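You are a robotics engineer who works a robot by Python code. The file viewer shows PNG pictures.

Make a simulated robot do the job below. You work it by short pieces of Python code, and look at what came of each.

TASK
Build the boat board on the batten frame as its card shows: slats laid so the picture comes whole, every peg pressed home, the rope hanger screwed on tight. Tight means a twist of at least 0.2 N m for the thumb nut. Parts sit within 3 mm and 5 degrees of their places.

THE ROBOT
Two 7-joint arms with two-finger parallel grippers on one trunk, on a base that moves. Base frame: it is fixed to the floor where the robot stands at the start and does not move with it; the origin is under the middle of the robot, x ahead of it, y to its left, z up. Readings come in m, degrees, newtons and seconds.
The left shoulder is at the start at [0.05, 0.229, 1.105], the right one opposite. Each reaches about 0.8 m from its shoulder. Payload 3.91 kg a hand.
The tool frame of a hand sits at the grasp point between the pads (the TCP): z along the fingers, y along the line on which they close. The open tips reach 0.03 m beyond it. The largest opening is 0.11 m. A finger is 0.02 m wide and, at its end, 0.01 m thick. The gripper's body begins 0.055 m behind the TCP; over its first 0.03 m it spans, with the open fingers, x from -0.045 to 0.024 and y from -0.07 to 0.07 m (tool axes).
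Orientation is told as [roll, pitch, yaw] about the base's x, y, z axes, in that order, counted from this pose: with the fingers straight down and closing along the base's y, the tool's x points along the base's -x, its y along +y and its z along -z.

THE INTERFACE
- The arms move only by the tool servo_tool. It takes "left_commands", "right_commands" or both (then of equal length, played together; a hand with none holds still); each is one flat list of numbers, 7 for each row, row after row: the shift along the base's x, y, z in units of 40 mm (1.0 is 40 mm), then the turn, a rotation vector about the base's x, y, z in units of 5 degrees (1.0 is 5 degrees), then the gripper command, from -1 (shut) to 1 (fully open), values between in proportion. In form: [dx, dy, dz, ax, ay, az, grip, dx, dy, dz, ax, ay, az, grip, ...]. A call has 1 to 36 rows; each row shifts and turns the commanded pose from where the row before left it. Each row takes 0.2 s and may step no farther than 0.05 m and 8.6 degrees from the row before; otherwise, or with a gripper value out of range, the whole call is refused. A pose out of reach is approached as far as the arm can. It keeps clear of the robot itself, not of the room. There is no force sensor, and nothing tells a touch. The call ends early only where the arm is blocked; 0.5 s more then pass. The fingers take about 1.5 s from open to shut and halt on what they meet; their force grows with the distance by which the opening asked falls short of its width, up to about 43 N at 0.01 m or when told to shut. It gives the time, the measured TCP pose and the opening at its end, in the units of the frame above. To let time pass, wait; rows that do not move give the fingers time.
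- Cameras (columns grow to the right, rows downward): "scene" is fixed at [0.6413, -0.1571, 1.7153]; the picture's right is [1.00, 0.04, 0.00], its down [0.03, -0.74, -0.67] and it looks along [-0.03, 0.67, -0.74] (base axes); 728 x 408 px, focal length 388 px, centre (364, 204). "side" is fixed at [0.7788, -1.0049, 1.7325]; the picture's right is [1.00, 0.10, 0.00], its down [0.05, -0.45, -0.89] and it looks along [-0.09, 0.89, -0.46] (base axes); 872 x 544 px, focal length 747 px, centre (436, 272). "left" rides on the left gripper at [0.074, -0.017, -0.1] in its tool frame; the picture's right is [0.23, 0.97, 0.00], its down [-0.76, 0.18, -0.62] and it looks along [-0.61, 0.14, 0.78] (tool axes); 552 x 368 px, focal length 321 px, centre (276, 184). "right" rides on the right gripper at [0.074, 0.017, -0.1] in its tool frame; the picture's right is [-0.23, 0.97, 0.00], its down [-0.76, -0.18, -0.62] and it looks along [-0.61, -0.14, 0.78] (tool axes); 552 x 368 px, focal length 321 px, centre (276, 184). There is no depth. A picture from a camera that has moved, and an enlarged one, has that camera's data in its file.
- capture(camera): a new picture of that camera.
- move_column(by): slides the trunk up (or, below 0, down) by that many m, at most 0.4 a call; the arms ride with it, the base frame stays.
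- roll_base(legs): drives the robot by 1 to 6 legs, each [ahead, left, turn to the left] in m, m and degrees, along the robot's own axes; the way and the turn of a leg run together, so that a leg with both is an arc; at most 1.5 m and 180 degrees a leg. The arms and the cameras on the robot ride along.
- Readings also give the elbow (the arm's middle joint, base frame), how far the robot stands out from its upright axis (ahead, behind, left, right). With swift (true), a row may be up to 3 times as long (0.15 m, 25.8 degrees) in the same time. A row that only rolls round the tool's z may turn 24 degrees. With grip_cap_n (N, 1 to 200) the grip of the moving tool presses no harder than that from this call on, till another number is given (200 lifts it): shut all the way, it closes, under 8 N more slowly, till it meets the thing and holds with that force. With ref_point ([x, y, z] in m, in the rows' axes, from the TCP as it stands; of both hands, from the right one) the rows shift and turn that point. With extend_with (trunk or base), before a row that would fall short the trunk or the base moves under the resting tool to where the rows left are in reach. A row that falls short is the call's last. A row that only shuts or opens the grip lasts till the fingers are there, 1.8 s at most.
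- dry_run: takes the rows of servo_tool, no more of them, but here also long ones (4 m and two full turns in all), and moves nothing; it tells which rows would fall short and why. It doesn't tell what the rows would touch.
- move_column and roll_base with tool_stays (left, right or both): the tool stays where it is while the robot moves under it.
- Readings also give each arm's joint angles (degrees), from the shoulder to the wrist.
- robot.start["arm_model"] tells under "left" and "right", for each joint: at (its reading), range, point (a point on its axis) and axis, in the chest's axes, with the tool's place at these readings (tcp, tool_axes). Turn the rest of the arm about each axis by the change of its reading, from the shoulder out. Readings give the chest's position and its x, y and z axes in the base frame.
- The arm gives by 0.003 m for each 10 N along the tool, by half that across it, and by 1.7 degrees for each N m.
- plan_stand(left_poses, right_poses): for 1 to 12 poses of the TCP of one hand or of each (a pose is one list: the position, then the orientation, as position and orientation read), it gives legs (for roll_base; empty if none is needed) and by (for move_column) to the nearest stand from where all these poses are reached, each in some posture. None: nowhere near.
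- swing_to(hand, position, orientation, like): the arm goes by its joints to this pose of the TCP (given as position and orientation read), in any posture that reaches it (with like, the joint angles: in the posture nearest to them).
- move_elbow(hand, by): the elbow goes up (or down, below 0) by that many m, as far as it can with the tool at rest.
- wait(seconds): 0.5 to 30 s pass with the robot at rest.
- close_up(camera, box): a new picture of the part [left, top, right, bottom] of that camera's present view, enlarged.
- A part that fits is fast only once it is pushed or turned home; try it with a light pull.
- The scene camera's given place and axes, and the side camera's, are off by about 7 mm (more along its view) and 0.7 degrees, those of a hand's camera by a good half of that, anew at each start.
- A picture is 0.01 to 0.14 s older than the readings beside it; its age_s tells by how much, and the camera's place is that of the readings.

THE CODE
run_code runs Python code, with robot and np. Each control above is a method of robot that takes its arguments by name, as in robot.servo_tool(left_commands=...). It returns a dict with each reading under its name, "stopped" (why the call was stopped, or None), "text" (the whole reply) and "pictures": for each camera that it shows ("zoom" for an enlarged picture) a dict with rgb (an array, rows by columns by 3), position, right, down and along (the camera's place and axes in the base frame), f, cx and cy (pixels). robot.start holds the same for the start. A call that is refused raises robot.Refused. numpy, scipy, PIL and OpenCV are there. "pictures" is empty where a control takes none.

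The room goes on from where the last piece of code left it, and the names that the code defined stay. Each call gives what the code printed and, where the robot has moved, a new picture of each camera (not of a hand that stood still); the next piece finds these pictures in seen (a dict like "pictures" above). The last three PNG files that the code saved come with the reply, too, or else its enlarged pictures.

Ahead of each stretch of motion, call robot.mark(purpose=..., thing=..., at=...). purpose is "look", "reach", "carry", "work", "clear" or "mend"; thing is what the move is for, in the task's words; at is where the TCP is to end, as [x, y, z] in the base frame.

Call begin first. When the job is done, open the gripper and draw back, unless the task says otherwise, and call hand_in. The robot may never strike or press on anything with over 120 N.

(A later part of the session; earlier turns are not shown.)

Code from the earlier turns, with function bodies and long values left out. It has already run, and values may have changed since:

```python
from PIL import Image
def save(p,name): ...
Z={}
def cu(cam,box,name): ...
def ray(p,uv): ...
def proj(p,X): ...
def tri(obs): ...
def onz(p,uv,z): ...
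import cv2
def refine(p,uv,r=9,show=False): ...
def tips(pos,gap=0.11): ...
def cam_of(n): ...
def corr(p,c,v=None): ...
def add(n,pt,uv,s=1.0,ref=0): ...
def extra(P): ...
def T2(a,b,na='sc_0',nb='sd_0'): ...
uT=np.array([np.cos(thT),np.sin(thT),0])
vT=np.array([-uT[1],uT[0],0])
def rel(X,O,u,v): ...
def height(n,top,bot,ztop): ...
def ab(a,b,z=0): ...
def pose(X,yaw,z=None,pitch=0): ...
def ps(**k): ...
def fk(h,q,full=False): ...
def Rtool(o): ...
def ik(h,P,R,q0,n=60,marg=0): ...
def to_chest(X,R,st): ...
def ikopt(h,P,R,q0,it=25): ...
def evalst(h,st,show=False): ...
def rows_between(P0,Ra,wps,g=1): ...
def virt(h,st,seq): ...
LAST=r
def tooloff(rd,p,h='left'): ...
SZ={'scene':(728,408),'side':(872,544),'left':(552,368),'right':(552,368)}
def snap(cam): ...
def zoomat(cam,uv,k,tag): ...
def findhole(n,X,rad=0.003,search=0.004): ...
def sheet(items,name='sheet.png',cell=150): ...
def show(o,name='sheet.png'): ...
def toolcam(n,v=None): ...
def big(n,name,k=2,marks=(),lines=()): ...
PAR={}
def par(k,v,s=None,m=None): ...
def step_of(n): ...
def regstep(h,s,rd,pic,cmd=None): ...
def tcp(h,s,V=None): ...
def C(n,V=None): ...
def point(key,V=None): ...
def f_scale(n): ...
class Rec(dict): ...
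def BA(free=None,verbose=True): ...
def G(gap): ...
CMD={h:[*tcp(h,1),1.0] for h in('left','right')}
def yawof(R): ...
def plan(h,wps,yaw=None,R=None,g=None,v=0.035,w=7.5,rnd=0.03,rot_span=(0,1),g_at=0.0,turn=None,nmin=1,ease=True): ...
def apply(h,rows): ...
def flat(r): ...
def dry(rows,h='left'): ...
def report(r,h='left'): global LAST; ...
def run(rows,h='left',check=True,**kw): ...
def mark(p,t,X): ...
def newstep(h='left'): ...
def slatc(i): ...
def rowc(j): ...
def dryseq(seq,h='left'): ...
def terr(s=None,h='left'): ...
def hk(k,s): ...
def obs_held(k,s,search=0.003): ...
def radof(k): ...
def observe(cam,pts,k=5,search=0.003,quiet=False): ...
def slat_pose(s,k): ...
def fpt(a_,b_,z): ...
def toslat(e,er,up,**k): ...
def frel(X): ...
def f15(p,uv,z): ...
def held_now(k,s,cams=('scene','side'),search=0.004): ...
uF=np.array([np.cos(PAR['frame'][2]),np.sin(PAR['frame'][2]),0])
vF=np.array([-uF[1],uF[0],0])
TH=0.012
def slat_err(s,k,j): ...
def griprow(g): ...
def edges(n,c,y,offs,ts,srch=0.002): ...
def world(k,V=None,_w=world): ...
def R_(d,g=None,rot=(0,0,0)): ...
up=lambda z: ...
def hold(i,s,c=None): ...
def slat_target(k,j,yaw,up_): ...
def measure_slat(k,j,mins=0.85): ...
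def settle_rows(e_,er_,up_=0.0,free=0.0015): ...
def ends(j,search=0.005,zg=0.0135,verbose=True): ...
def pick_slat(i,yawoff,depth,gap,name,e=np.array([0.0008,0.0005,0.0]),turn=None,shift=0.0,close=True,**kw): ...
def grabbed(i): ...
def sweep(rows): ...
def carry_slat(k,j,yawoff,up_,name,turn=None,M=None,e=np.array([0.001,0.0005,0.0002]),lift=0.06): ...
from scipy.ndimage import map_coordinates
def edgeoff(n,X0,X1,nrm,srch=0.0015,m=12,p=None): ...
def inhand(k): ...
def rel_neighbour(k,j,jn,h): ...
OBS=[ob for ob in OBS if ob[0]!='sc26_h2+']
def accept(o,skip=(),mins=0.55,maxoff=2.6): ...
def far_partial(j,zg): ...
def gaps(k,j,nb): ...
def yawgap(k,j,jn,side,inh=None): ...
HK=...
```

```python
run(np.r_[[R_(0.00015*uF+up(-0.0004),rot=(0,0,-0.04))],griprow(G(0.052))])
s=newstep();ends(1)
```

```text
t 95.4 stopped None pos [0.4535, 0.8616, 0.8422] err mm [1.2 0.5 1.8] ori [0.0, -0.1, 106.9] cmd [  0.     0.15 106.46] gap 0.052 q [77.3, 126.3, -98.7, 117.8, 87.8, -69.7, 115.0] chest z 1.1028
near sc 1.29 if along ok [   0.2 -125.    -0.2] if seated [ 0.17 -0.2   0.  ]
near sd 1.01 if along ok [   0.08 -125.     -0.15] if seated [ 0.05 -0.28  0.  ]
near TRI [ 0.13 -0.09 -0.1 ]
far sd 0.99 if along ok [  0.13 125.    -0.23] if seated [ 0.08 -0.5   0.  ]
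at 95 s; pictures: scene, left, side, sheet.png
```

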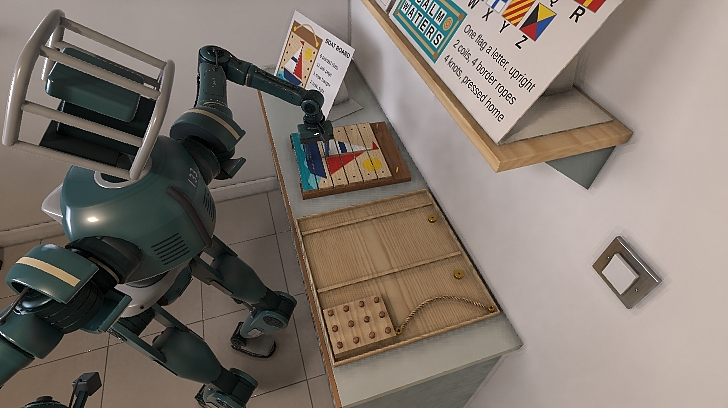

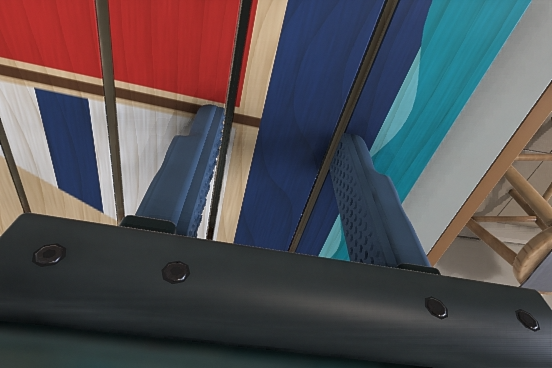

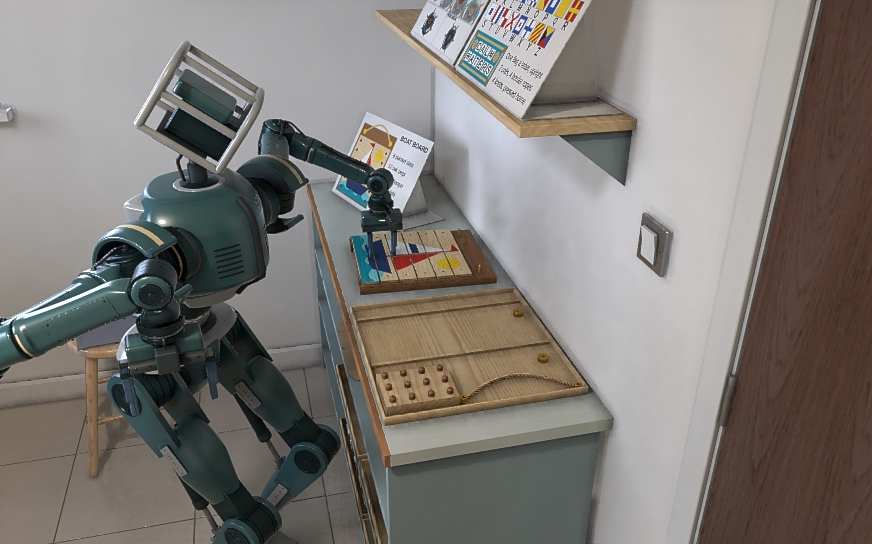

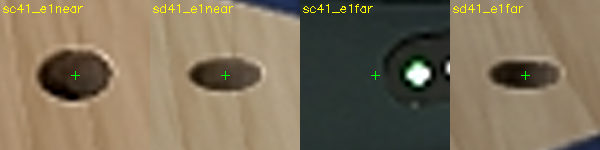

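```python
for cam,k,nm in(('scene',6,'g.png'),('side',9,'g2.png')):
    a=zoomat(cam,proj(C(snap(cam)),world('P5')+0.02*uT),k,'pg');p=C(a)
    t=np.linspace(0,2*np.pi,40);cir=np.c_[np.cos(t),np.sin(t),0*t]
    L=[proj(p,world(f'P{i}')+0.007*cir[20:]+up(dz)) for i in(1,6,8,11) for dz in(-0.012,)]
    big(a,nm,1.5,[proj(p,world(f'P{i}')) for i in range(12)],L)
print(world('P0'),PAR['pegs'])
Y=18
for grp in([0,1,2],[3,4,5],[6,7,8],[9,10,11]):
    seq=[]
    for j in grp: seq+=[(world('P11' if j%2 else 'P8'),0.89,Y),(world('P11' if j%2 else 'P8'),0.842,Y),(world(f'F{j}'),0.895,Y),(world(f'F{j}'),0.83,Y)]
    try: print(grp,dryseq(seq))
    except Exception as ex: print(grp,ex,dryseq(seq[:8]),dryseq(seq[8:]))
```

```text
[0.5545 0.2783 0.8243] [0.625  0.2594 0.3479 0.0399 0.0418 0.0252]
[0, 1, 2] row 9 goes too far left hand would fall short: row 3 (row 3: joint 4 at its end (1 is at the shoulder); short by 0.386 m and 0.0 degrees; another posture of the arm reaches the last pose; with extend_with the robot looks for a place from which the rows are in reach) every row is in reach
[3, 4, 5] row 9 goes too far every row is in reach every row is in reach
[6, 7, 8] left hand would fall short: row 3 (row 3: joint 4 at its end (1 is at the shoulder); short by 0.125 m and 0.0 degrees; another posture of the arm reaches the last pose; with extend_with the robot looks for a place from which the rows are in reach)
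[9, 10, 11] every row is in reach
at 95 s; pictures: scene, side, g.png, g2.png
```

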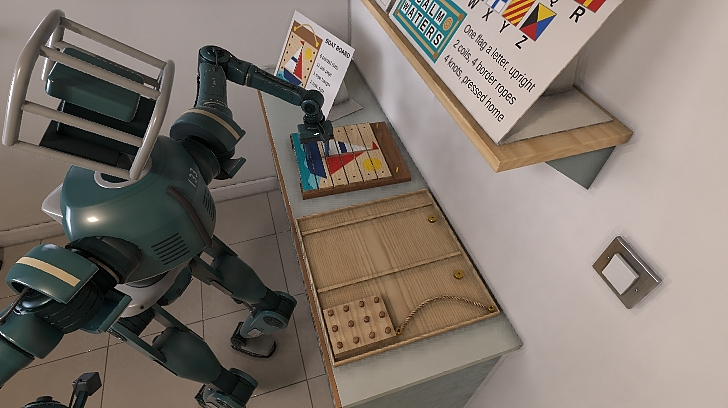

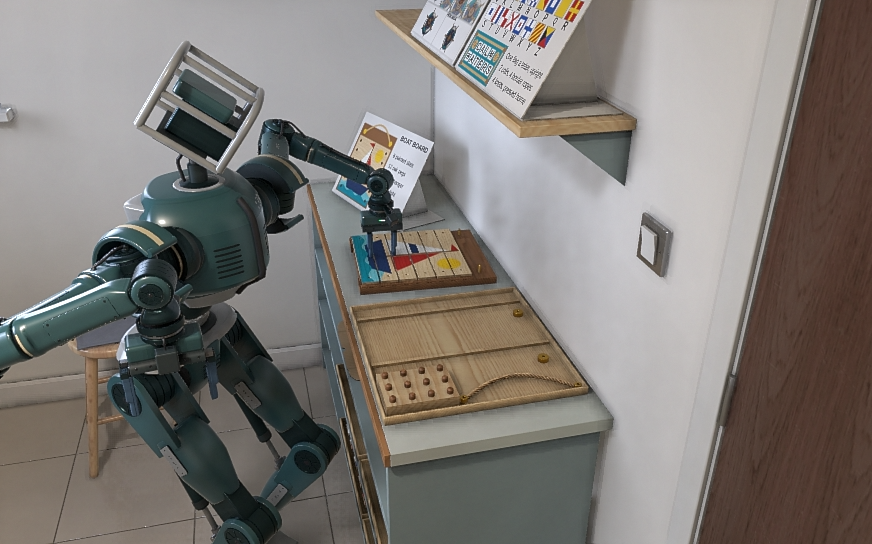

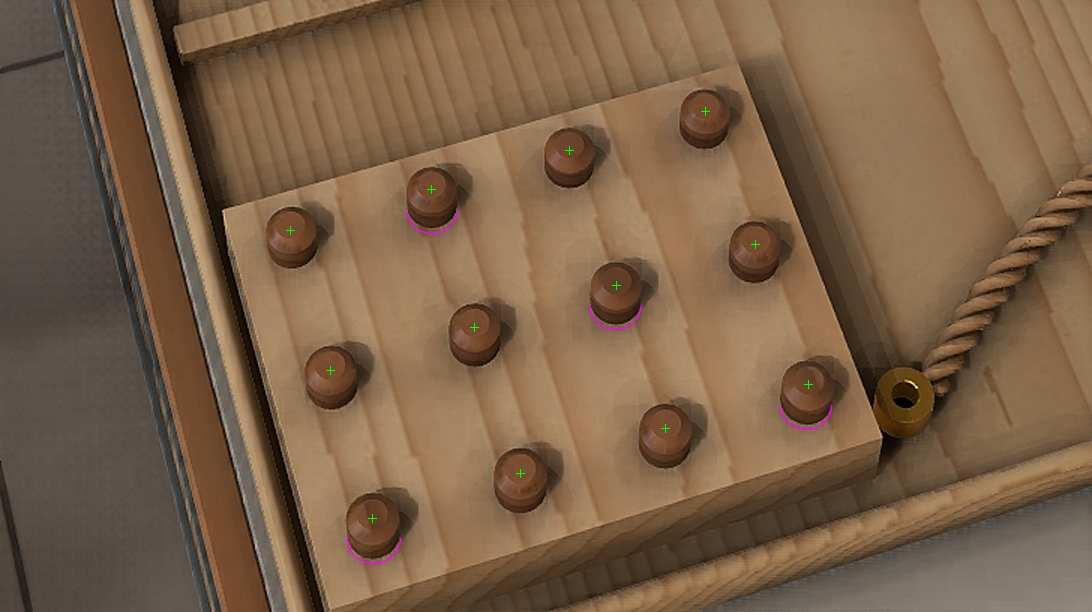

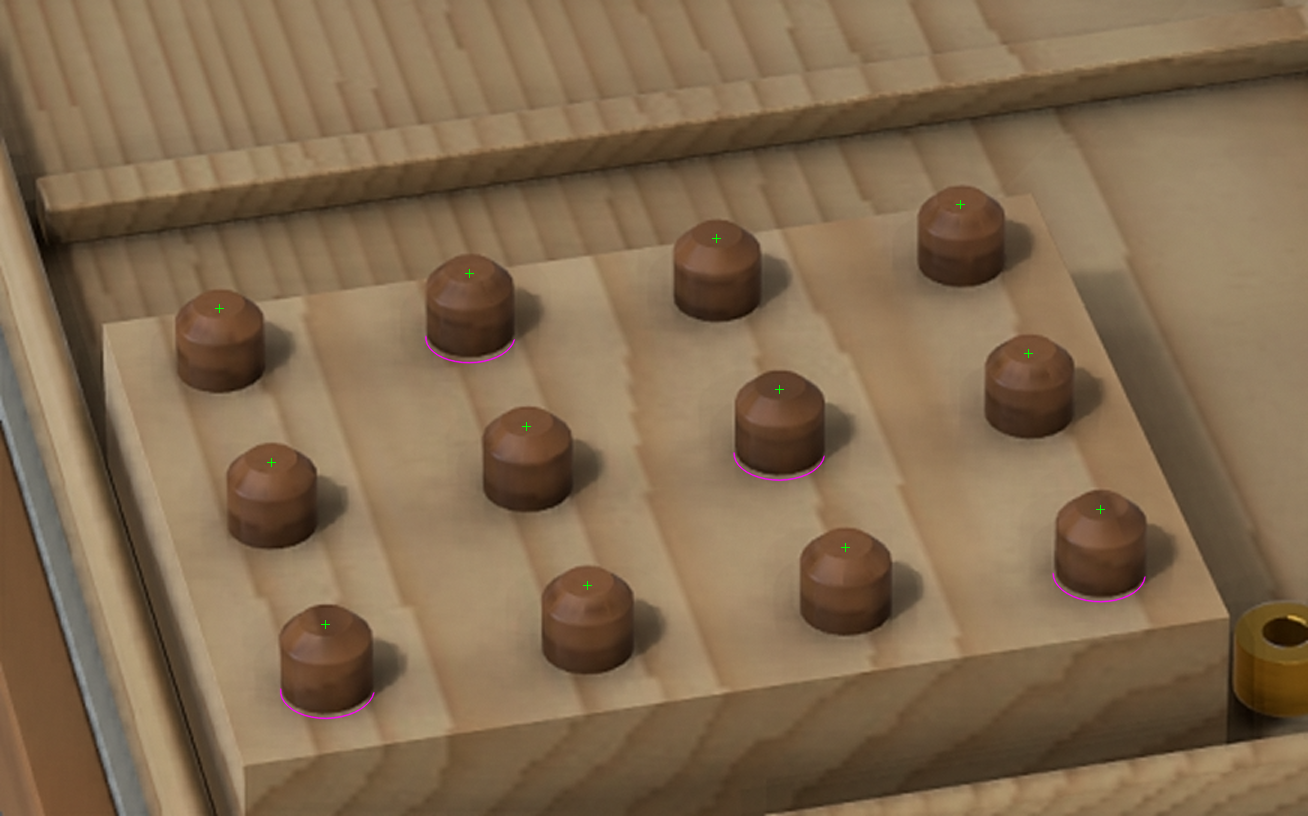

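```python
ZB=0.8133;YP=18.0
def peg_xy(i): X=world(f'P{i}');return np.array([X[0],X[1],ZB])
def via(Pa,Pb,z):
    """extra corner that keeps the path clear of the shoulder"""
    a0,b0,a1,b1=Pa@uT,Pa@vT,Pb@uT,Pb@vT
    if (b0-0.44)*(b1-0.44)<0:
        a=a0+(a1-a0)*(0.44-b0)/(b1-b0)
        if a<0.695: return [ab(0.695,0.44,z)]
    return []
def reach_peg(i,e=np.array([0.001,0.0004,0.0]),lift=0.03,gap=0.026):
    T=peg_xy(i)+up(0.0327)-e;P0=CMD['left'][0];zt=0.878
    mark('reach','oak peg',T+e)
    A=np.r_[P0[:2],zt];B=np.r_[T[:2],zt]
    rows=plan('left',[A]+via(A,B,zt)+[B,T],yaw=YP,g=G(gap),g_at=0.1,rot_span=(0.08,0.85),rnd=0.03,v=0.04)
    return run(rows)
reach_peg(3)
s=newstep();print(terr())
a=zoomat('left',(280,125),3,'pg');p=C(a);t=np.linspace(0,2*np.pi,40);cir=np.c_[np.cos(t),np.sin(t),0*t]
big(a,'g.png',2,[proj(p,point(('fing','left',s,sy,sx))) for sy in(-1,1) for sx in(-1,1)],[proj(p,peg_xy(3)+r_*cir+up(dz)) for r_,dz in((0.007,0),(0.007,0.009),(0.004,0.012))])
ends(1)
```

```text
t 99.6 stopped None pos [0.6666, 0.3191, 0.8473] err mm [0.7 0.4 1.3] ori [0.1, 0.2, 18.4] cmd [ 0.  0. 18.] gap 0.0257 q [80.1, 22.9, -86.0, 78.9, 81.3, -88.4, 91.0] chest z 1.097
(array([0.0021, 0.0001, 0.0008]), array([0.0112, 0.177 , 0.3962]))
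near sc 1.29 if along ok [   0.2 -125.    -0.2] if seated [ 0.17 -0.2   0.  ]
near sd 1.01 if along ok [   0.17 -125.     -0.15] if seated [ 0.13 -0.29  0.  ]
near TRI [ 0.17 -0.09 -0.11]
far sc 1.35 if along ok [  0.2  125.    -0.21] if seated [ 0.18 -0.26  0.  ]
far sd 0.99 if along ok [  0.13 125.    -0.23] if seated [ 0.08 -0.5   0.  ]
far TRI [ 0.18  0.1  -0.28]
at 100 s; pictures: scene, left, side, g.png, sheet.png
```

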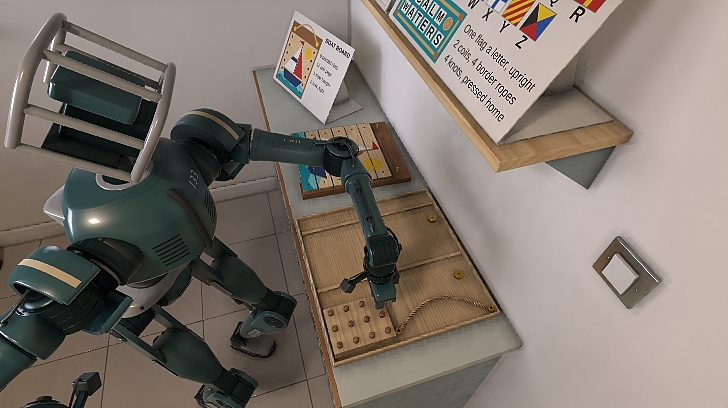

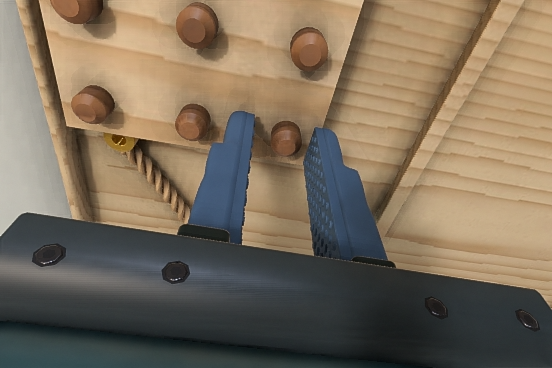

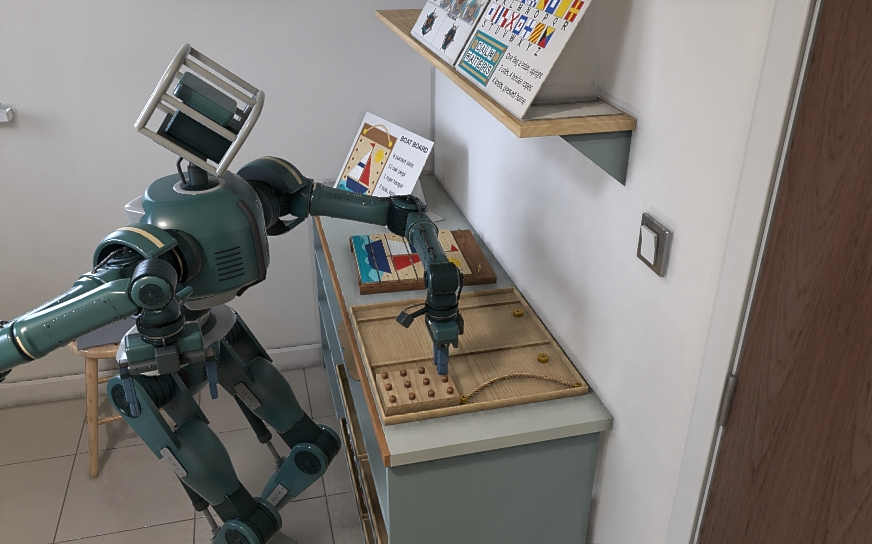

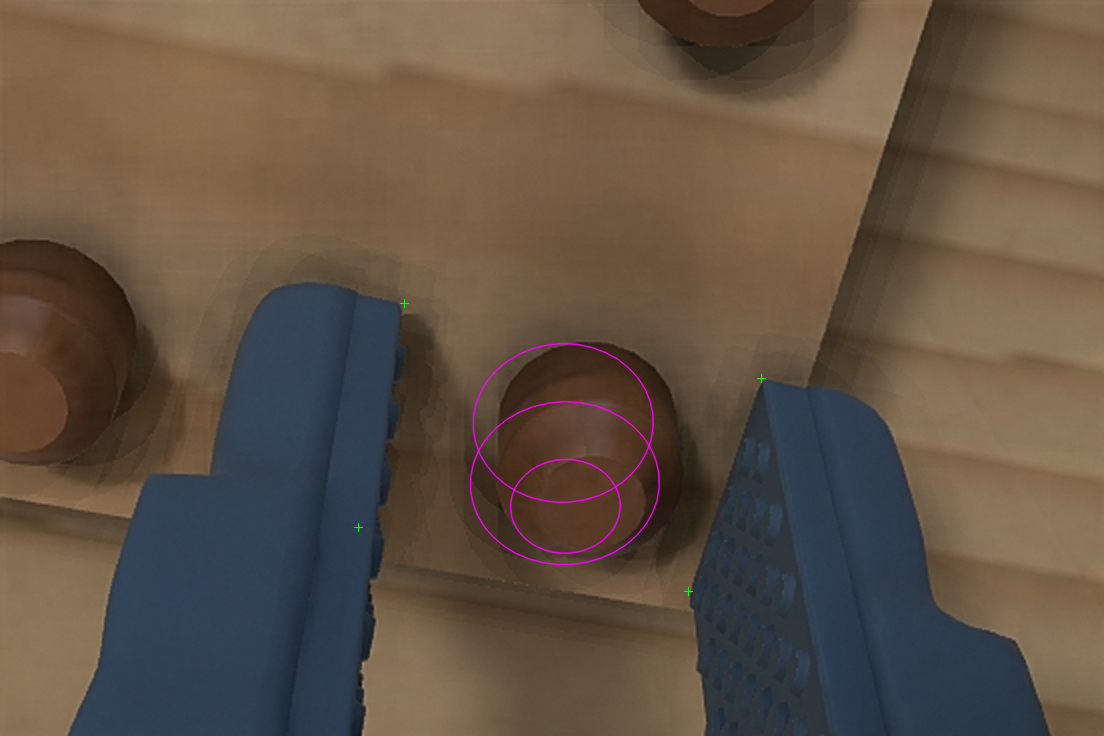

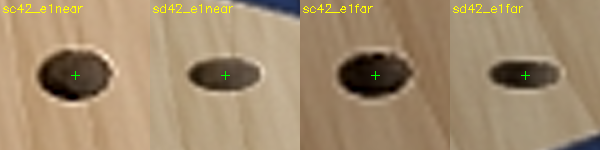

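```python
from scipy.ndimage import gaussian_filter
from scipy.spatial import ConvexHull
TT=np.linspace(0,2*np.pi,48,endpoint=False);CIR=np.c_[np.cos(TT),np.sin(TT),0*TT]
def resample(poly,n=72):
    poly=np.r_[poly,poly[:1]];s=np.r_[0,np.cumsum(np.linalg.norm(np.diff(poly,axis=0),axis=1))];u=np.linspace(0,s[-1],n,endpoint=False)
    q=np.c_[np.interp(u,s,poly[:,0]),np.interp(u,s,poly[:,1])];t=np.roll(q,-1,0)-np.roll(q,1,0);t/=np.linalg.norm(t,axis=1)[:,None];return q,np.c_[t[:,1],-t[:,0]]
def fitshape(n,q,nr,sc,search):
    im=np.asarray(Z[n]['rgb']).astype(np.float32);g=np.log(gaussian_filter(im,(0.8,0.8,0))+8);d=max(1.3,0.0002*sc)
    def score(c):
        def S(o):
            pts=c[:,None,:]+o[None]-.5
            return np.stack([map_coordinates(g[...,k],[pts[...,1],pts[...,0]],order=1,mode='nearest') for k in range(3)],-1)
        return np.sqrt(np.linalg.norm(S(q+d*nr)-S(q-d*nr),axis=-1)).mean(1)
    s=search*sc;st=max(0.8,s/25);gx=np.arange(-s,s+.1,st);Gd=np.stack(np.meshgrid(gx,gx),-1).reshape(-1,2);c=Gd[np.argmax(score(Gd))]
    gx=np.arange(-1.5*st,1.5*st+.01,st/5);Gd=np.stack(np.meshgrid(gx,gx),-1).reshape(-1,2)+c;v=score(Gd);return Gd[np.argmax(v)],float(v.max())
def headshape(p,Xt,ax=np.array([0,0,1.])):
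    """outline of a peg head whose flat top is at Xt"""
    pts=np.concatenate([proj(p,Xt+r*CIR+ax*dz) for r,dz in((0.007,-0.012),(0.007,-0.003),(0.0041,0))]);q1,n1=resample(pts[ConvexHull(pts).vertices]);q2,n2=resample(proj(p,Xt+0.0041*CIR),30)
    return np.r_[q1,q2],np.r_[n1,n2]
def findhead(n,Xt,search=0.003):
    p=C(n);sc=p['f']/((Xt-p['position'])@p['along']);q,nr=headshape(p,Xt);c,s=fitshape(n,q,nr,sc,search);return proj(p,Xt)+c,s,c/sc*1000,sc,q+c
def obs_heads(cam,items,k=5,search=0.003):
    n0=snap(cam);out=[];W,H=SZ[cam];T=[]
    for key,X in items:
        uv=proj(C(n0),X)
        if not(12<uv[0]<W-12 and 12<uv[1]<H-12) or (cam=='left' and uv[1]>200+uv[0]*0.14): continue
        n=zoomat(cam,uv,k,key);uv2,s,off,sc,q=findhead(n,X,search);out.append((n,key,uv2,s,off,sc))
    return out
OBS=[ob for ob in OBS if not(isinstance(ob[1],str) and ob[1][0]=='P')]
PAR['pegs'][5]+=0.001;PAR['pegs'][:2]+=0.001*vT[:2]
items=[(f'P{i}',world(f'P{i}')) for i in range(12)]
o=obs_heads('left',items,4)+obs_heads('scene',items,6)+obs_heads('side',items,6)
print([(x[0],round(x[3],2),x[4].round(1).tolist()) for x in o]);sheet([(n,uv,n,0.014*sc) for n,key,uv,s_,off,sc in o])
```

```text
[('l42_P2', 0.65, [0.9, -0.3]), ('l42_P3', 0.61, [0.9, -0.4]), ('l42_P6', 0.66, [1.0, -0.3]), ('l42_P7', 0.64, [0.9, -0.4]), ('l42_P11', 0.7, [0.9, -0.3]), ('sc42_P0', 0.81, [0.2, -0.1]), ('sc42_P1', 0.82, [0.3, 0.0]), ('sc42_P2', 0.83, [0.4, -0.0]), ('sc42_P3', 0.42, [0.5, -3.1]), ('sc42_P4', 0.83, [0.2, 0.0]), ('sc42_P5', 0.83, [0.3, 0.1]), ('sc42_P6', 0.81, [0.3, 0.1]), ('sc42_P7', 0.79, [0.5, 0.0]), ('sc42_P8', 0.8, [0.2, 0.2]), ('sc42_P9', 0.83, [0.3, 0.2]), ('sc42_P10', 0.79, [0.4, 0.1]), ('sc42_P11', 0.78, [0.5, 0.1]), ('sd42_P0', 0.77, [0.2, 0.5]), ('sd42_P1', 0.83, [0.2, 0.5]), ('sd42_P2',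 0.86, [0.4, 0.6]), ('sd42_P3', 0.36, [2.3, 1.9]), ('sd42_P4', 0.84, [0.2, 0.7]), ('sd42_P5', 0.86, [0.3, 0.6]), ('sd42_P6', 0.92, [0.4, 0.6]), ('sd42_P7', 0.82, [0.4, 0.6]), ('sd42_P8', 0.87, [0.1, 0.8]), ('sd42_P9', 0.83, [0.3, 0.7]), ('sd42_P10', 0.85, [0.4, 0.8]), ('sd42_P11', 0.86, [0.5, 0.7])]
at 100 s; pictures: sheet.png
```

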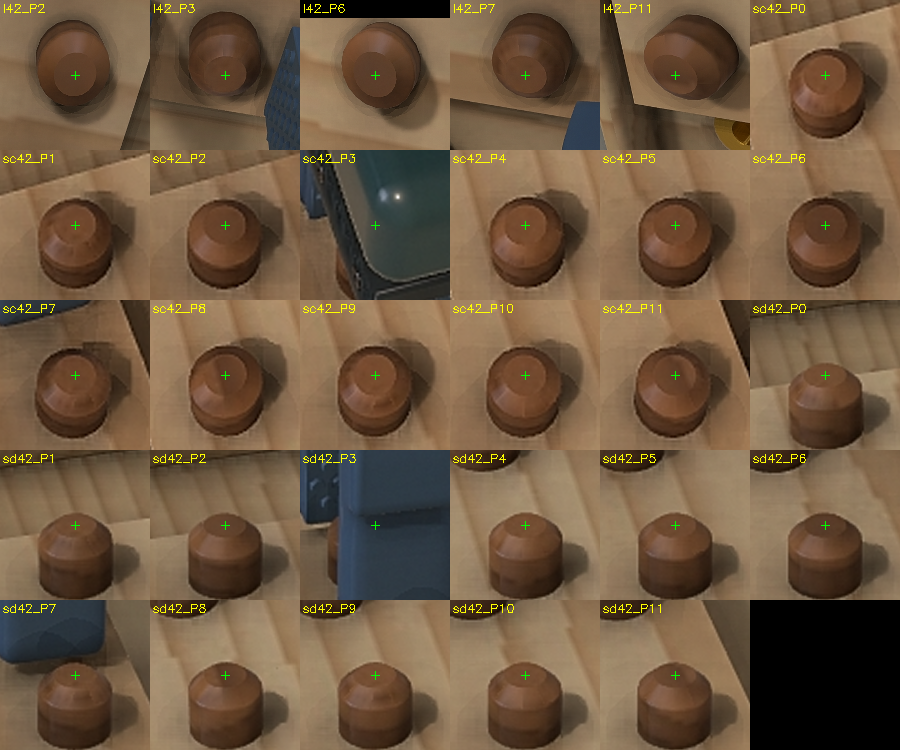

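```python
accept(o,mins=0.58);BA(verbose=0);print(PAR['pegs'],world('P3'),PAR['left'],PAR['z0']);print(terr())
def peg_xy(i): return world(f'P{i}')-up(0.012)
P,R=tcp('left',s);print('peg head bottom in tool',R.T@(peg_xy(3)-P)*1000)
```

```text
worst [(1.3, 'sc_frame'), (1.2, 'l1_fB'), (1.0, 'sd2_S3'), (0.9, 'l1_fA')]
[0.6248 0.2608 0.3472 0.04   0.042  0.0252] [0.667  0.3207 0.8242] [ 0.0043 -0.0045  0.0018 -0.0017 -0.0006  0.0015] [0.7991]
(array([ 0.0028, -0.    ,  0.0006]), array([0.0169, 0.1837, 0.3907]))
peg head bottom in tool [ 0.9335  2.4347 34.3442]
at 100 s; pictures: none, as the robot has not moved
```

```python
d=R@np.array([0.0009,0.0023,0.0019])
run(np.r_[[R_(d)],griprow(-1)],grip_cap_n=200)
def holeX(j): return world(f'F{j}')+up(TH)
def carry_peg(j,h=0.034,e=np.array([0.0012,0.0007,0.0]),loc=np.array([0,0,0.0325]),zt=0.895):
    P0=CMD['left'][0];Rt=Rtool([0,0,YP]);T=holeX(j)+up(h)-Rt@loc-e
    mark('carry','oak peg',holeX(j)+up(0.0325))
    A=np.r_[P0[:2],zt];B=np.r_[T[:2],zt]
    rows=plan('left',[P0+up(0.028),A+up(0.002)]+via(A,B,zt+0.005)+[B+up(0.003),T],rnd=0.025,v=0.04)
    return run(rows)
carry_peg(9)
s=newstep()
a=zoomat('left',(283,115),4,'pg');big(a,'g.png',2)
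b=zoomat('side',proj(C(snap('side')),holeX(9)+up(0.02)),12,'v');big(b,'g2.png',1.3)
c_=zoomat('scene',proj(C(snap('scene')),holeX(9)+up(0.02)),10,'v');big(c_,'g3.png',1.3)
```

```text
t 100.5 stopped None pos [0.6666, 0.3219, 0.8445] err mm [2.2 1.3 0.4] ori [0.0, 0.2, 18.4] cmd [ 0.  0. 18.] gap 0.0117 q [79.9, 23.5, -86.1, 79.7, 81.1, -88.3, 91.4] chest z 1.097
t 104.2 stopped None pos [0.5865, 0.7708, 0.8788] err mm [1.4 1.2 1.2] ori [0.1, 0.2, 18.4] cmd [ 0.  0. 18.] gap 0.0117 q [73.6, 99.5, -82.6, 109.8, 89.7, -81.1, 45.8] chest z 1.1056
at 104 s; pictures: scene, left, side, g.png, g2.png, g3.png
```

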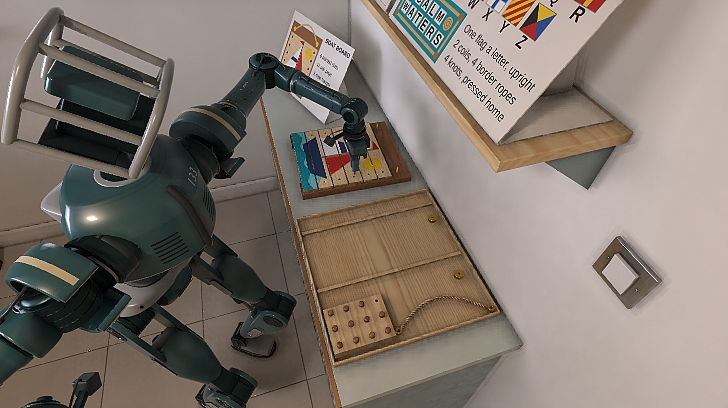

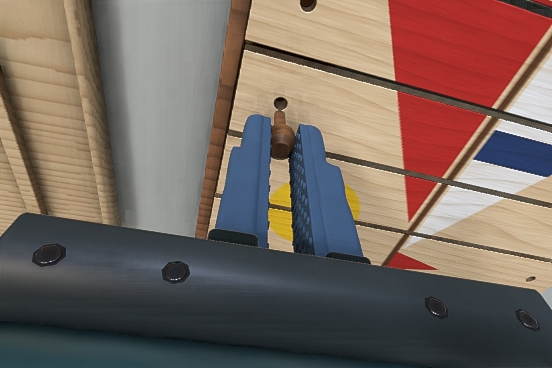

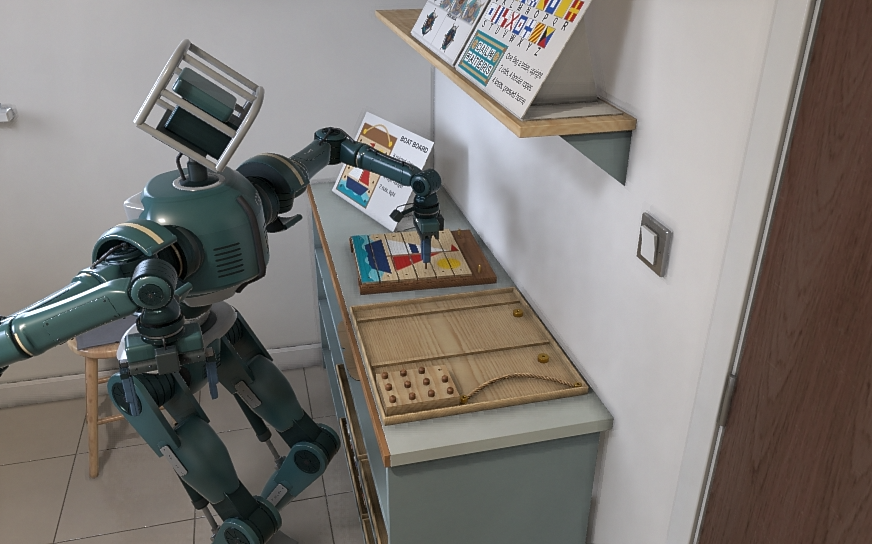

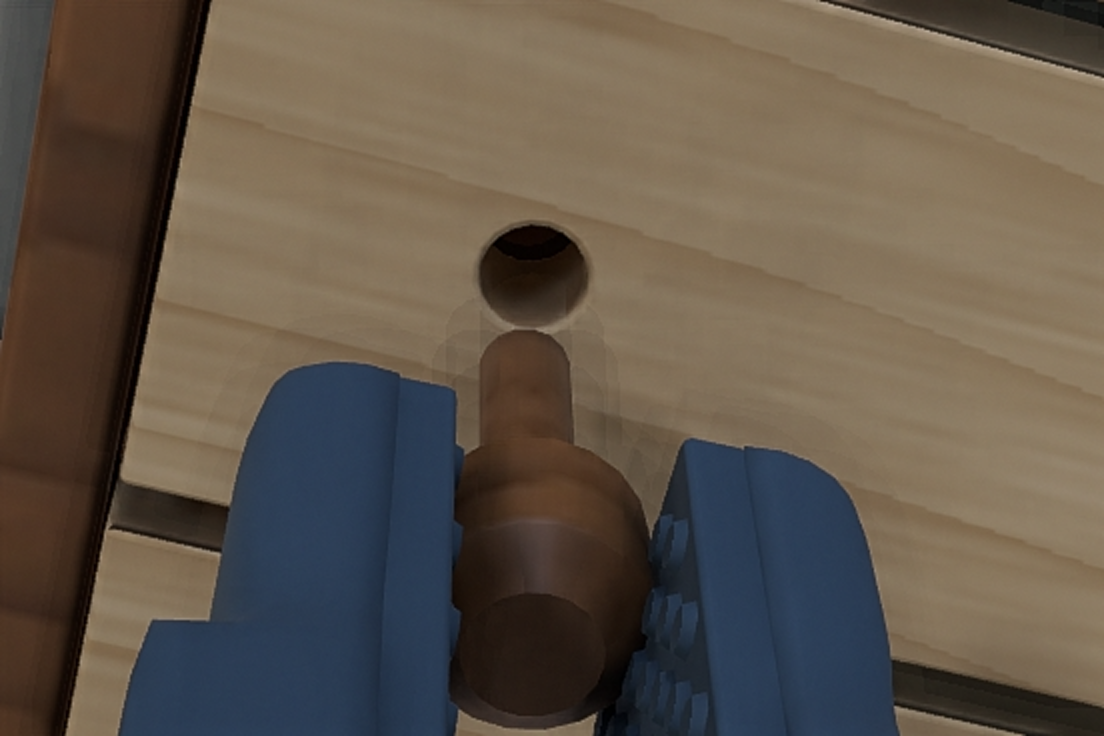

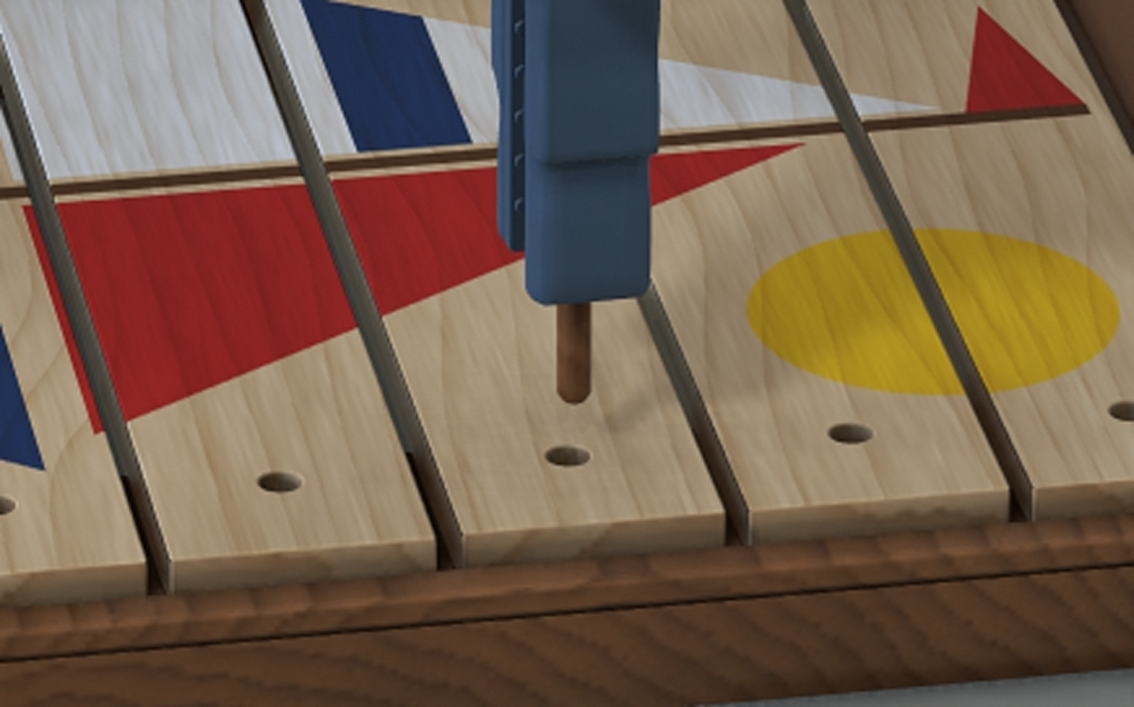

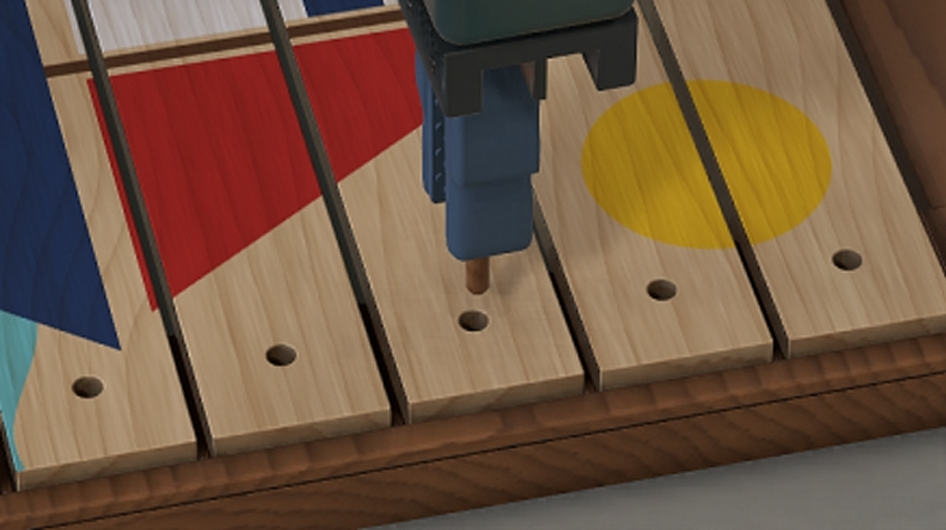

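```python
for j in range(6): par(f'row{j}',[*rowc(j)[0][:2],PAR['frame'][2]],[0.002,0.002,0.01])
par('L',[0.0245],[0.002])
def point(key,V=None,_p=point):
    V=V or PAR
    if not isinstance(key,str) and key[0]=='peg':
        _,s,k,part=key;P,R=tcp('left',s,V);v=V[k];ax=np.array([v[3],v[4],1.]);ax/=np.linalg.norm(ax)
        return P+R@(v[:3]+ax*(V['L'][0] if part=='tip' else -0.012 if part=='top' else 0))
    return _p(key,V)
def tipshape(p,Xt,ax,hgt=0.007):
    lo=np.concatenate([proj(p,Xt+r*CIR+ax*dz) for r,dz in((0.002,0),(0.003,0.001))]);hi=proj(p,Xt+0.003*CIR+ax*0.03);pts=np.r_[lo,hi]
    q,nr=resample(pts[ConvexHull(pts).vertices],200);a,b=proj(p,Xt),proj(p,Xt+ax*hgt);d=(b-a)/np.linalg.norm(b-a)
    m=(q-a)@d<np.linalg.norm(b-a);q,nr=q[m],nr[m];end=np.abs(nr@d)>0.3
    return np.r_[q,q[end]],np.r_[nr,nr[end]]
def obs_peg(k,s,search=0.003,tip=True):
    out=[];Xt=point(('peg',s,k,'tip'));Xh=point(('peg',s,k,'top'));ax=(Xh-Xt)/np.linalg.norm(Xh-Xt);IM=[]
    n0=snap('left');n=zoomat('left',proj(C(n0),point(('peg',s,k,'base'))),4.5,'pk');p=C(n);sc=p['f']/((Xh-p['position'])@p['along'])
    q,nr=headshape(p,Xh,ax);d=proj(p,Xh)-proj(p,Xt);d/=np.linalg.norm(d);m=(np.abs(nr@d)>0.45)|(np.arange(len(q))>=72);c,v=fitshape(n,q[m],nr[m],sc,search)
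    out.append((n,('peg',s,k,'top'),proj(p,Xh)+c,v,c/sc*1000,sc));IM.append((n,q[m]+c,proj(p,Xh)+c,sc))
    for cam in (('left','side','scene') if tip else ()):
        if cam!='left': n=zoomat(cam,proj(C(snap(cam)),Xt),6,'tip')
        p=C(n);sc=p['f']/((Xt-p['position'])@p['along']);q,nr=tipshape(p,Xt,ax,0.005 if cam=='scene' else 0.008);c,v=fitshape(n,q,nr,sc,search)
        out.append((n,('peg',s,k,'tip'),proj(p,Xt)+c,v,c/sc*1000,sc));IM.append((n,q+c,proj(p,Xt)+c,sc))
    T=[]
    for n,q,uv,sc in IM:
        half=0.013*sc;cell=260;f=cell/2/half;M=np.array([[f,0,cell/2-.5-(uv[0]-.5)*f],[0,f,cell/2-.5-(uv[1]-.5)*f]]);t=cv2.warpAffine(np.asarray(Z[n]['rgb']).astype(np.uint8),M,(cell,cell),flags=cv2.INTER_CUBIC)
        for x in (q-uv)[::2]*f+cell/2: cv2.circle(t,(int(x[0]),int(x[1])),1,(0,255,0),-1)
        T.append(t)
    Image.fromarray(np.hstack(T)).save('peg.png');print([(x[0][:2],x[1][3],round(x[3],2),x[4].round(1).tolist()) for x in out]);return out
HH=[f'H{i}' for i in range(12)]
o=observe('scene',HH,k=6,search=0.0015,quiet=True)+observe('side',HH,k=6,search=0.0015,quiet=True)+observe('left',HH,search=0.003,quiet=True)
print([(x[0],round(x[3],2)) for x in o if x[3]<0.85]);show([x for x in o if x[0][0]=='l'])
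accept(o,mins=0.76)
PK='pg0';par(PK,[0,0,0.0325,0,0],[0.0015,0.0002,0.001,0.02,0.005])
o=obs_peg(PK,s)
```

```text
[('sc43_H4', 0.29), ('sc43_H5', 0.79), ('sd43_H4', 0.33), ('sd43_H6', 0.79), ('l43_H10', 0.38), ('l43_H11', 0.3)]
[('l4', 'top', 0.69, [-0.1, 0.1]), ('l4', 'tip', 0.92, [-0.2, 0.7]), ('sd', 'tip', 1.12, [0.2, -0.9]), ('sc', 'tip', 1.13, [0.3, -0.8])]
at 104 s; pictures: sheet.png, peg.png
```

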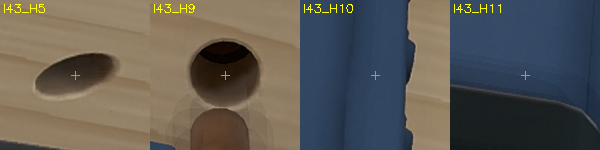

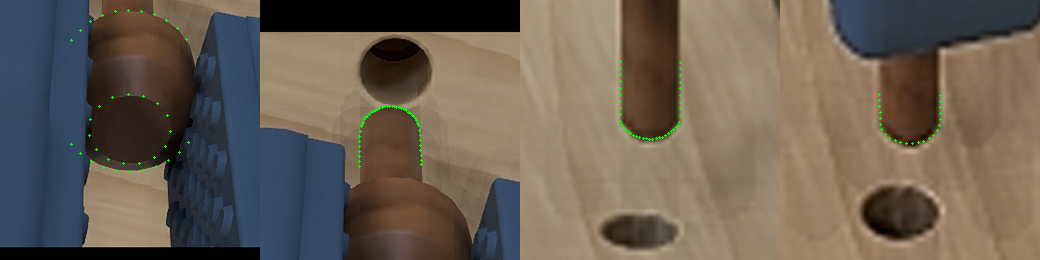

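```python
accept(o,mins=0.55);BA(verbose=0);print(PAR[PK],BA.sd[PK],PAR['L'],terr());print([ (frel(world(f'H{i}'))-frel(holeX(i))).round(1).tolist() for i in range(12)])
def peg_err(k,s,j):
    Xt=point(('peg',s,k,'tip'));Xb=point(('peg',s,k,'base'));tg=0.65*holeX(j)+0.35*world(f'H{j}');e=Xt-tg;ax=(Xb-Xt)/np.linalg.norm(Xb-Xt)
    print('tip off: u %.2f v %.2f up %.2f | lean u %.1f v %.1f deg | head above slat %.2f'%(e@uF*1e3,e@vF*1e3,e[2]*1e3,np.degrees(ax@uF),np.degrees(ax@vF),(Xb-tg)[2]*1e3));return e,ax
e_,ax=peg_err(PK,s,9)
```

```text
worst [(1.3, 'sc_frame'), (1.2, 'l1_fB'), (1.0, 'sd2_S3'), (1.0, 'sc43_H5')]
[-0.0002 -0.0001  0.0325 -0.0063 -0.0008] [0.0003 0.0001 0.0007 0.0114 0.0036] [0.0236] (array([0.0023, 0.001 , 0.0011]), array([-0.0025,  0.2206,  0.3557]))
[[0.1, 0.2, 0.0], [0.1, -0.2, 0.0], [0.0, -0.4, 0.0], [0.2, 0.3, 0.0], [-0.0, -0.1, 0.0], [-0.2, -0.8, 0.0], [-0.5, 0.2, 0.0], [0.1, -0.2, 0.0], [-0.2, -0.4, 0.0], [0.2, 0.3, 0.0], [-0.0, -0.1, 0.0], [-0.4, -0.8, 0.0]]
tip off: u 1.19 v -0.20 up 11.53 | lean u -0.1 v -0.0 deg | head above slat 35.09
at 104 s; pictures: none, as the robot has not moved
```

```python
run(np.array([R_(-0.85*e_*[1,1,0]+up(-0.004)),R_(up(-0.0035)),R_(up(-0.002))]))
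def meas_peg(k,j,tip=True):
    s=newstep();o=observe('left',[f'H{i}' for i in range(12) if i not in DONE and abs(i-j)<=1 and (i<6)==(j<6) and i<=j],quiet=True);accept(o,mins=0.8)
    o=obs_peg(k,s,tip=tip);accept(o,mins=0.55);BA(free=[k,f'tp_left{s}'],verbose=0);return peg_err(k,s,j)
DONE=set()
e_,ax=meas_peg(PK,9)
```

```text
t 105.2 stopped None pos [0.5858, 0.7696, 0.8684] err mm [1.7 0.1 0.3] ori [0.1, 0.2, 18.4] cmd [ 0.  0. 18.] gap 0.0117 q [72.7, 99.3, -83.6, 109.8, 89.1, -79.2, 46.1] chest z 1.1055
[('l4', 'top', 0.65, [0.0, -0.0]), ('l4', 'tip', 1.04, [0.9, -1.9]), ('sd', 'tip', 1.06, [-0.7, 1.7]), ('sc', 'tip', 1.35, [-1.0, 1.5])]
worst [(14.0, 'l44_pk'), (4.8, 'l44_H9'), (4.7, 'l43_pk'), (2.3, 'sd44_tip')]
tip off: u 0.12 v -0.45 up -0.32 | lean u 0.8 v -0.1 deg | head above slat 23.24
at 105 s; pictures: scene, left, side, peg.png
```

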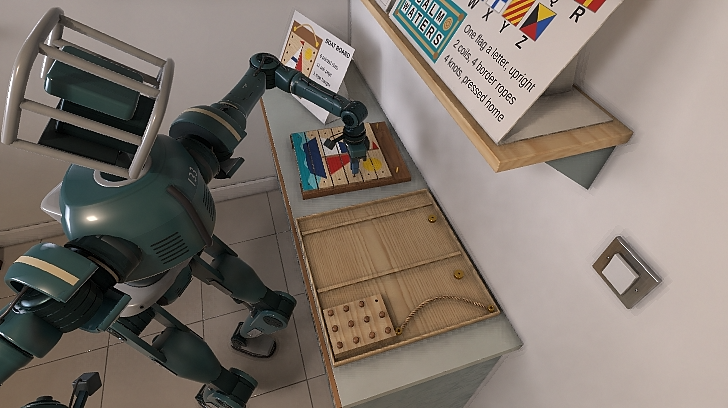

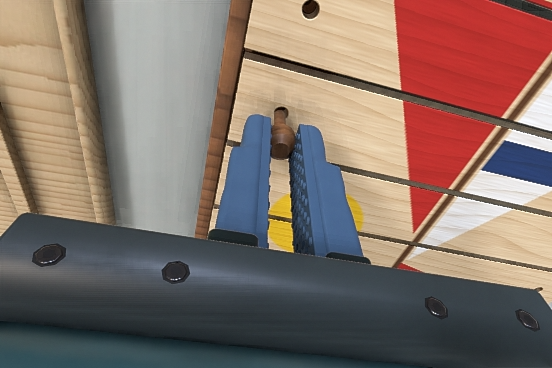

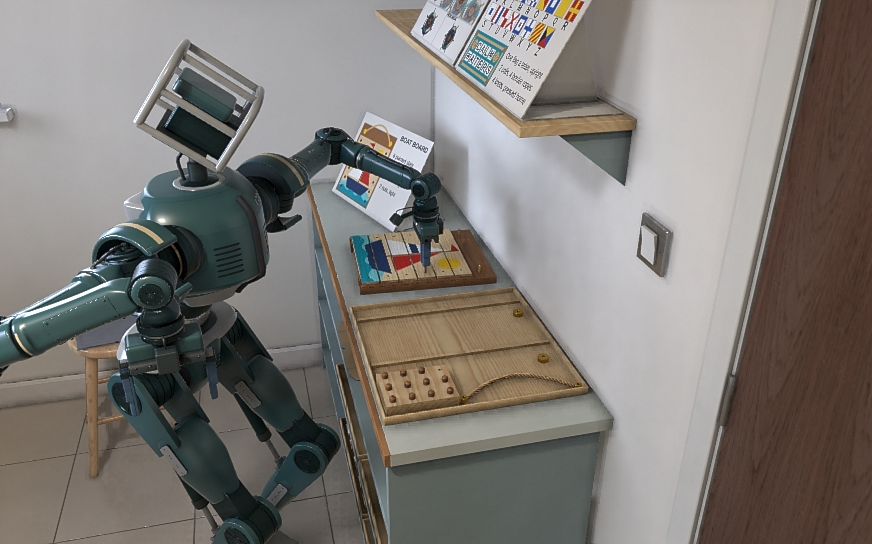

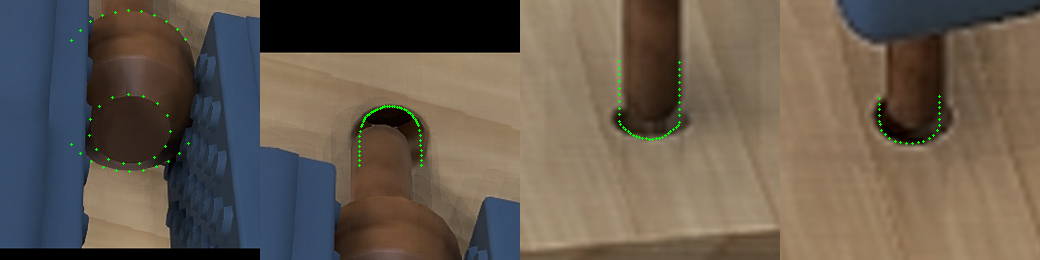

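```python
OBS=[ob for ob in OBS if not(not isinstance(ob[1],str) and ob[1][0]=='peg' and ob[1][1]==44 and ob[1][3]=='tip')]
BA(free=[PK,'tp_left44'],verbose=0);e_,ax=peg_err(PK,44,9)
hb=(point(('peg',44,PK,'base'))-holeX(9))[2]
mark('work','oak peg (press home)',holeX(9)+up(0.0325))
lat=-0.7*e_*[1,1,0] if np.linalg.norm(e_[:2])>0.0004 else np.zeros(3)
run(np.array([R_(lat+up(-0.002))]+[R_(up(-(hb-0.002)/6))]*6))
def head_state(k,j,name='g.png'):
    s=newstep();o=observe('left',[f'H{i}' for i in range(12) if i not in DONE and i==j-1 and (i<6)==(j<6)],quiet=True);accept(o,mins=0.8)
    o=obs_peg(k,s,tip=False);BA(free=[f'tp_left{s}'],verbose=0);print('cmd err',terr()[0]*1000);peg_err(k,s,j)
    a=zoomat('left',(283,130),6,'pg');big(a,name,1.5)
head_state(PK,9)
b=zoomat('side',proj(C(snap('side')),holeX(9)+up(0.01)),14,'v');big(b,'g2.png',1)
```

```text
worst [(0.5, 'l44_H9'), (0.4, 'l44_H8'), (0.3, 'sd43_tip'), (0.2, 'sc43_tip')]
tip off: u 0.14 v -0.76 up 1.87 | lean u -0.2 v 0.0 deg | head above slat 25.43
t 107.0 stopped None pos [0.5861, 0.7708, 0.8471] err mm [2.3 0.8 4.5] ori [0.1, 0.1, 18.4] cmd [ 0.  0. 18.] gap 0.0117 q [70.5, 98.4, -85.8, 108.9, 87.8, -75.0, 46.3] chest z 1.1056
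[('l4', 'top', 0.54, [-0.0, 0.0])]
worst [(0.2, 'l45_H8')]
cmd err [2.4866 0.1105 4.2466]
tip off: u 0.07 v -0.37 up -20.24 | lean u -0.2 v -0.1 deg | head above slat 3.32
at 107 s; pictures: scene, left, side, peg.png, g.png, g2.png
```

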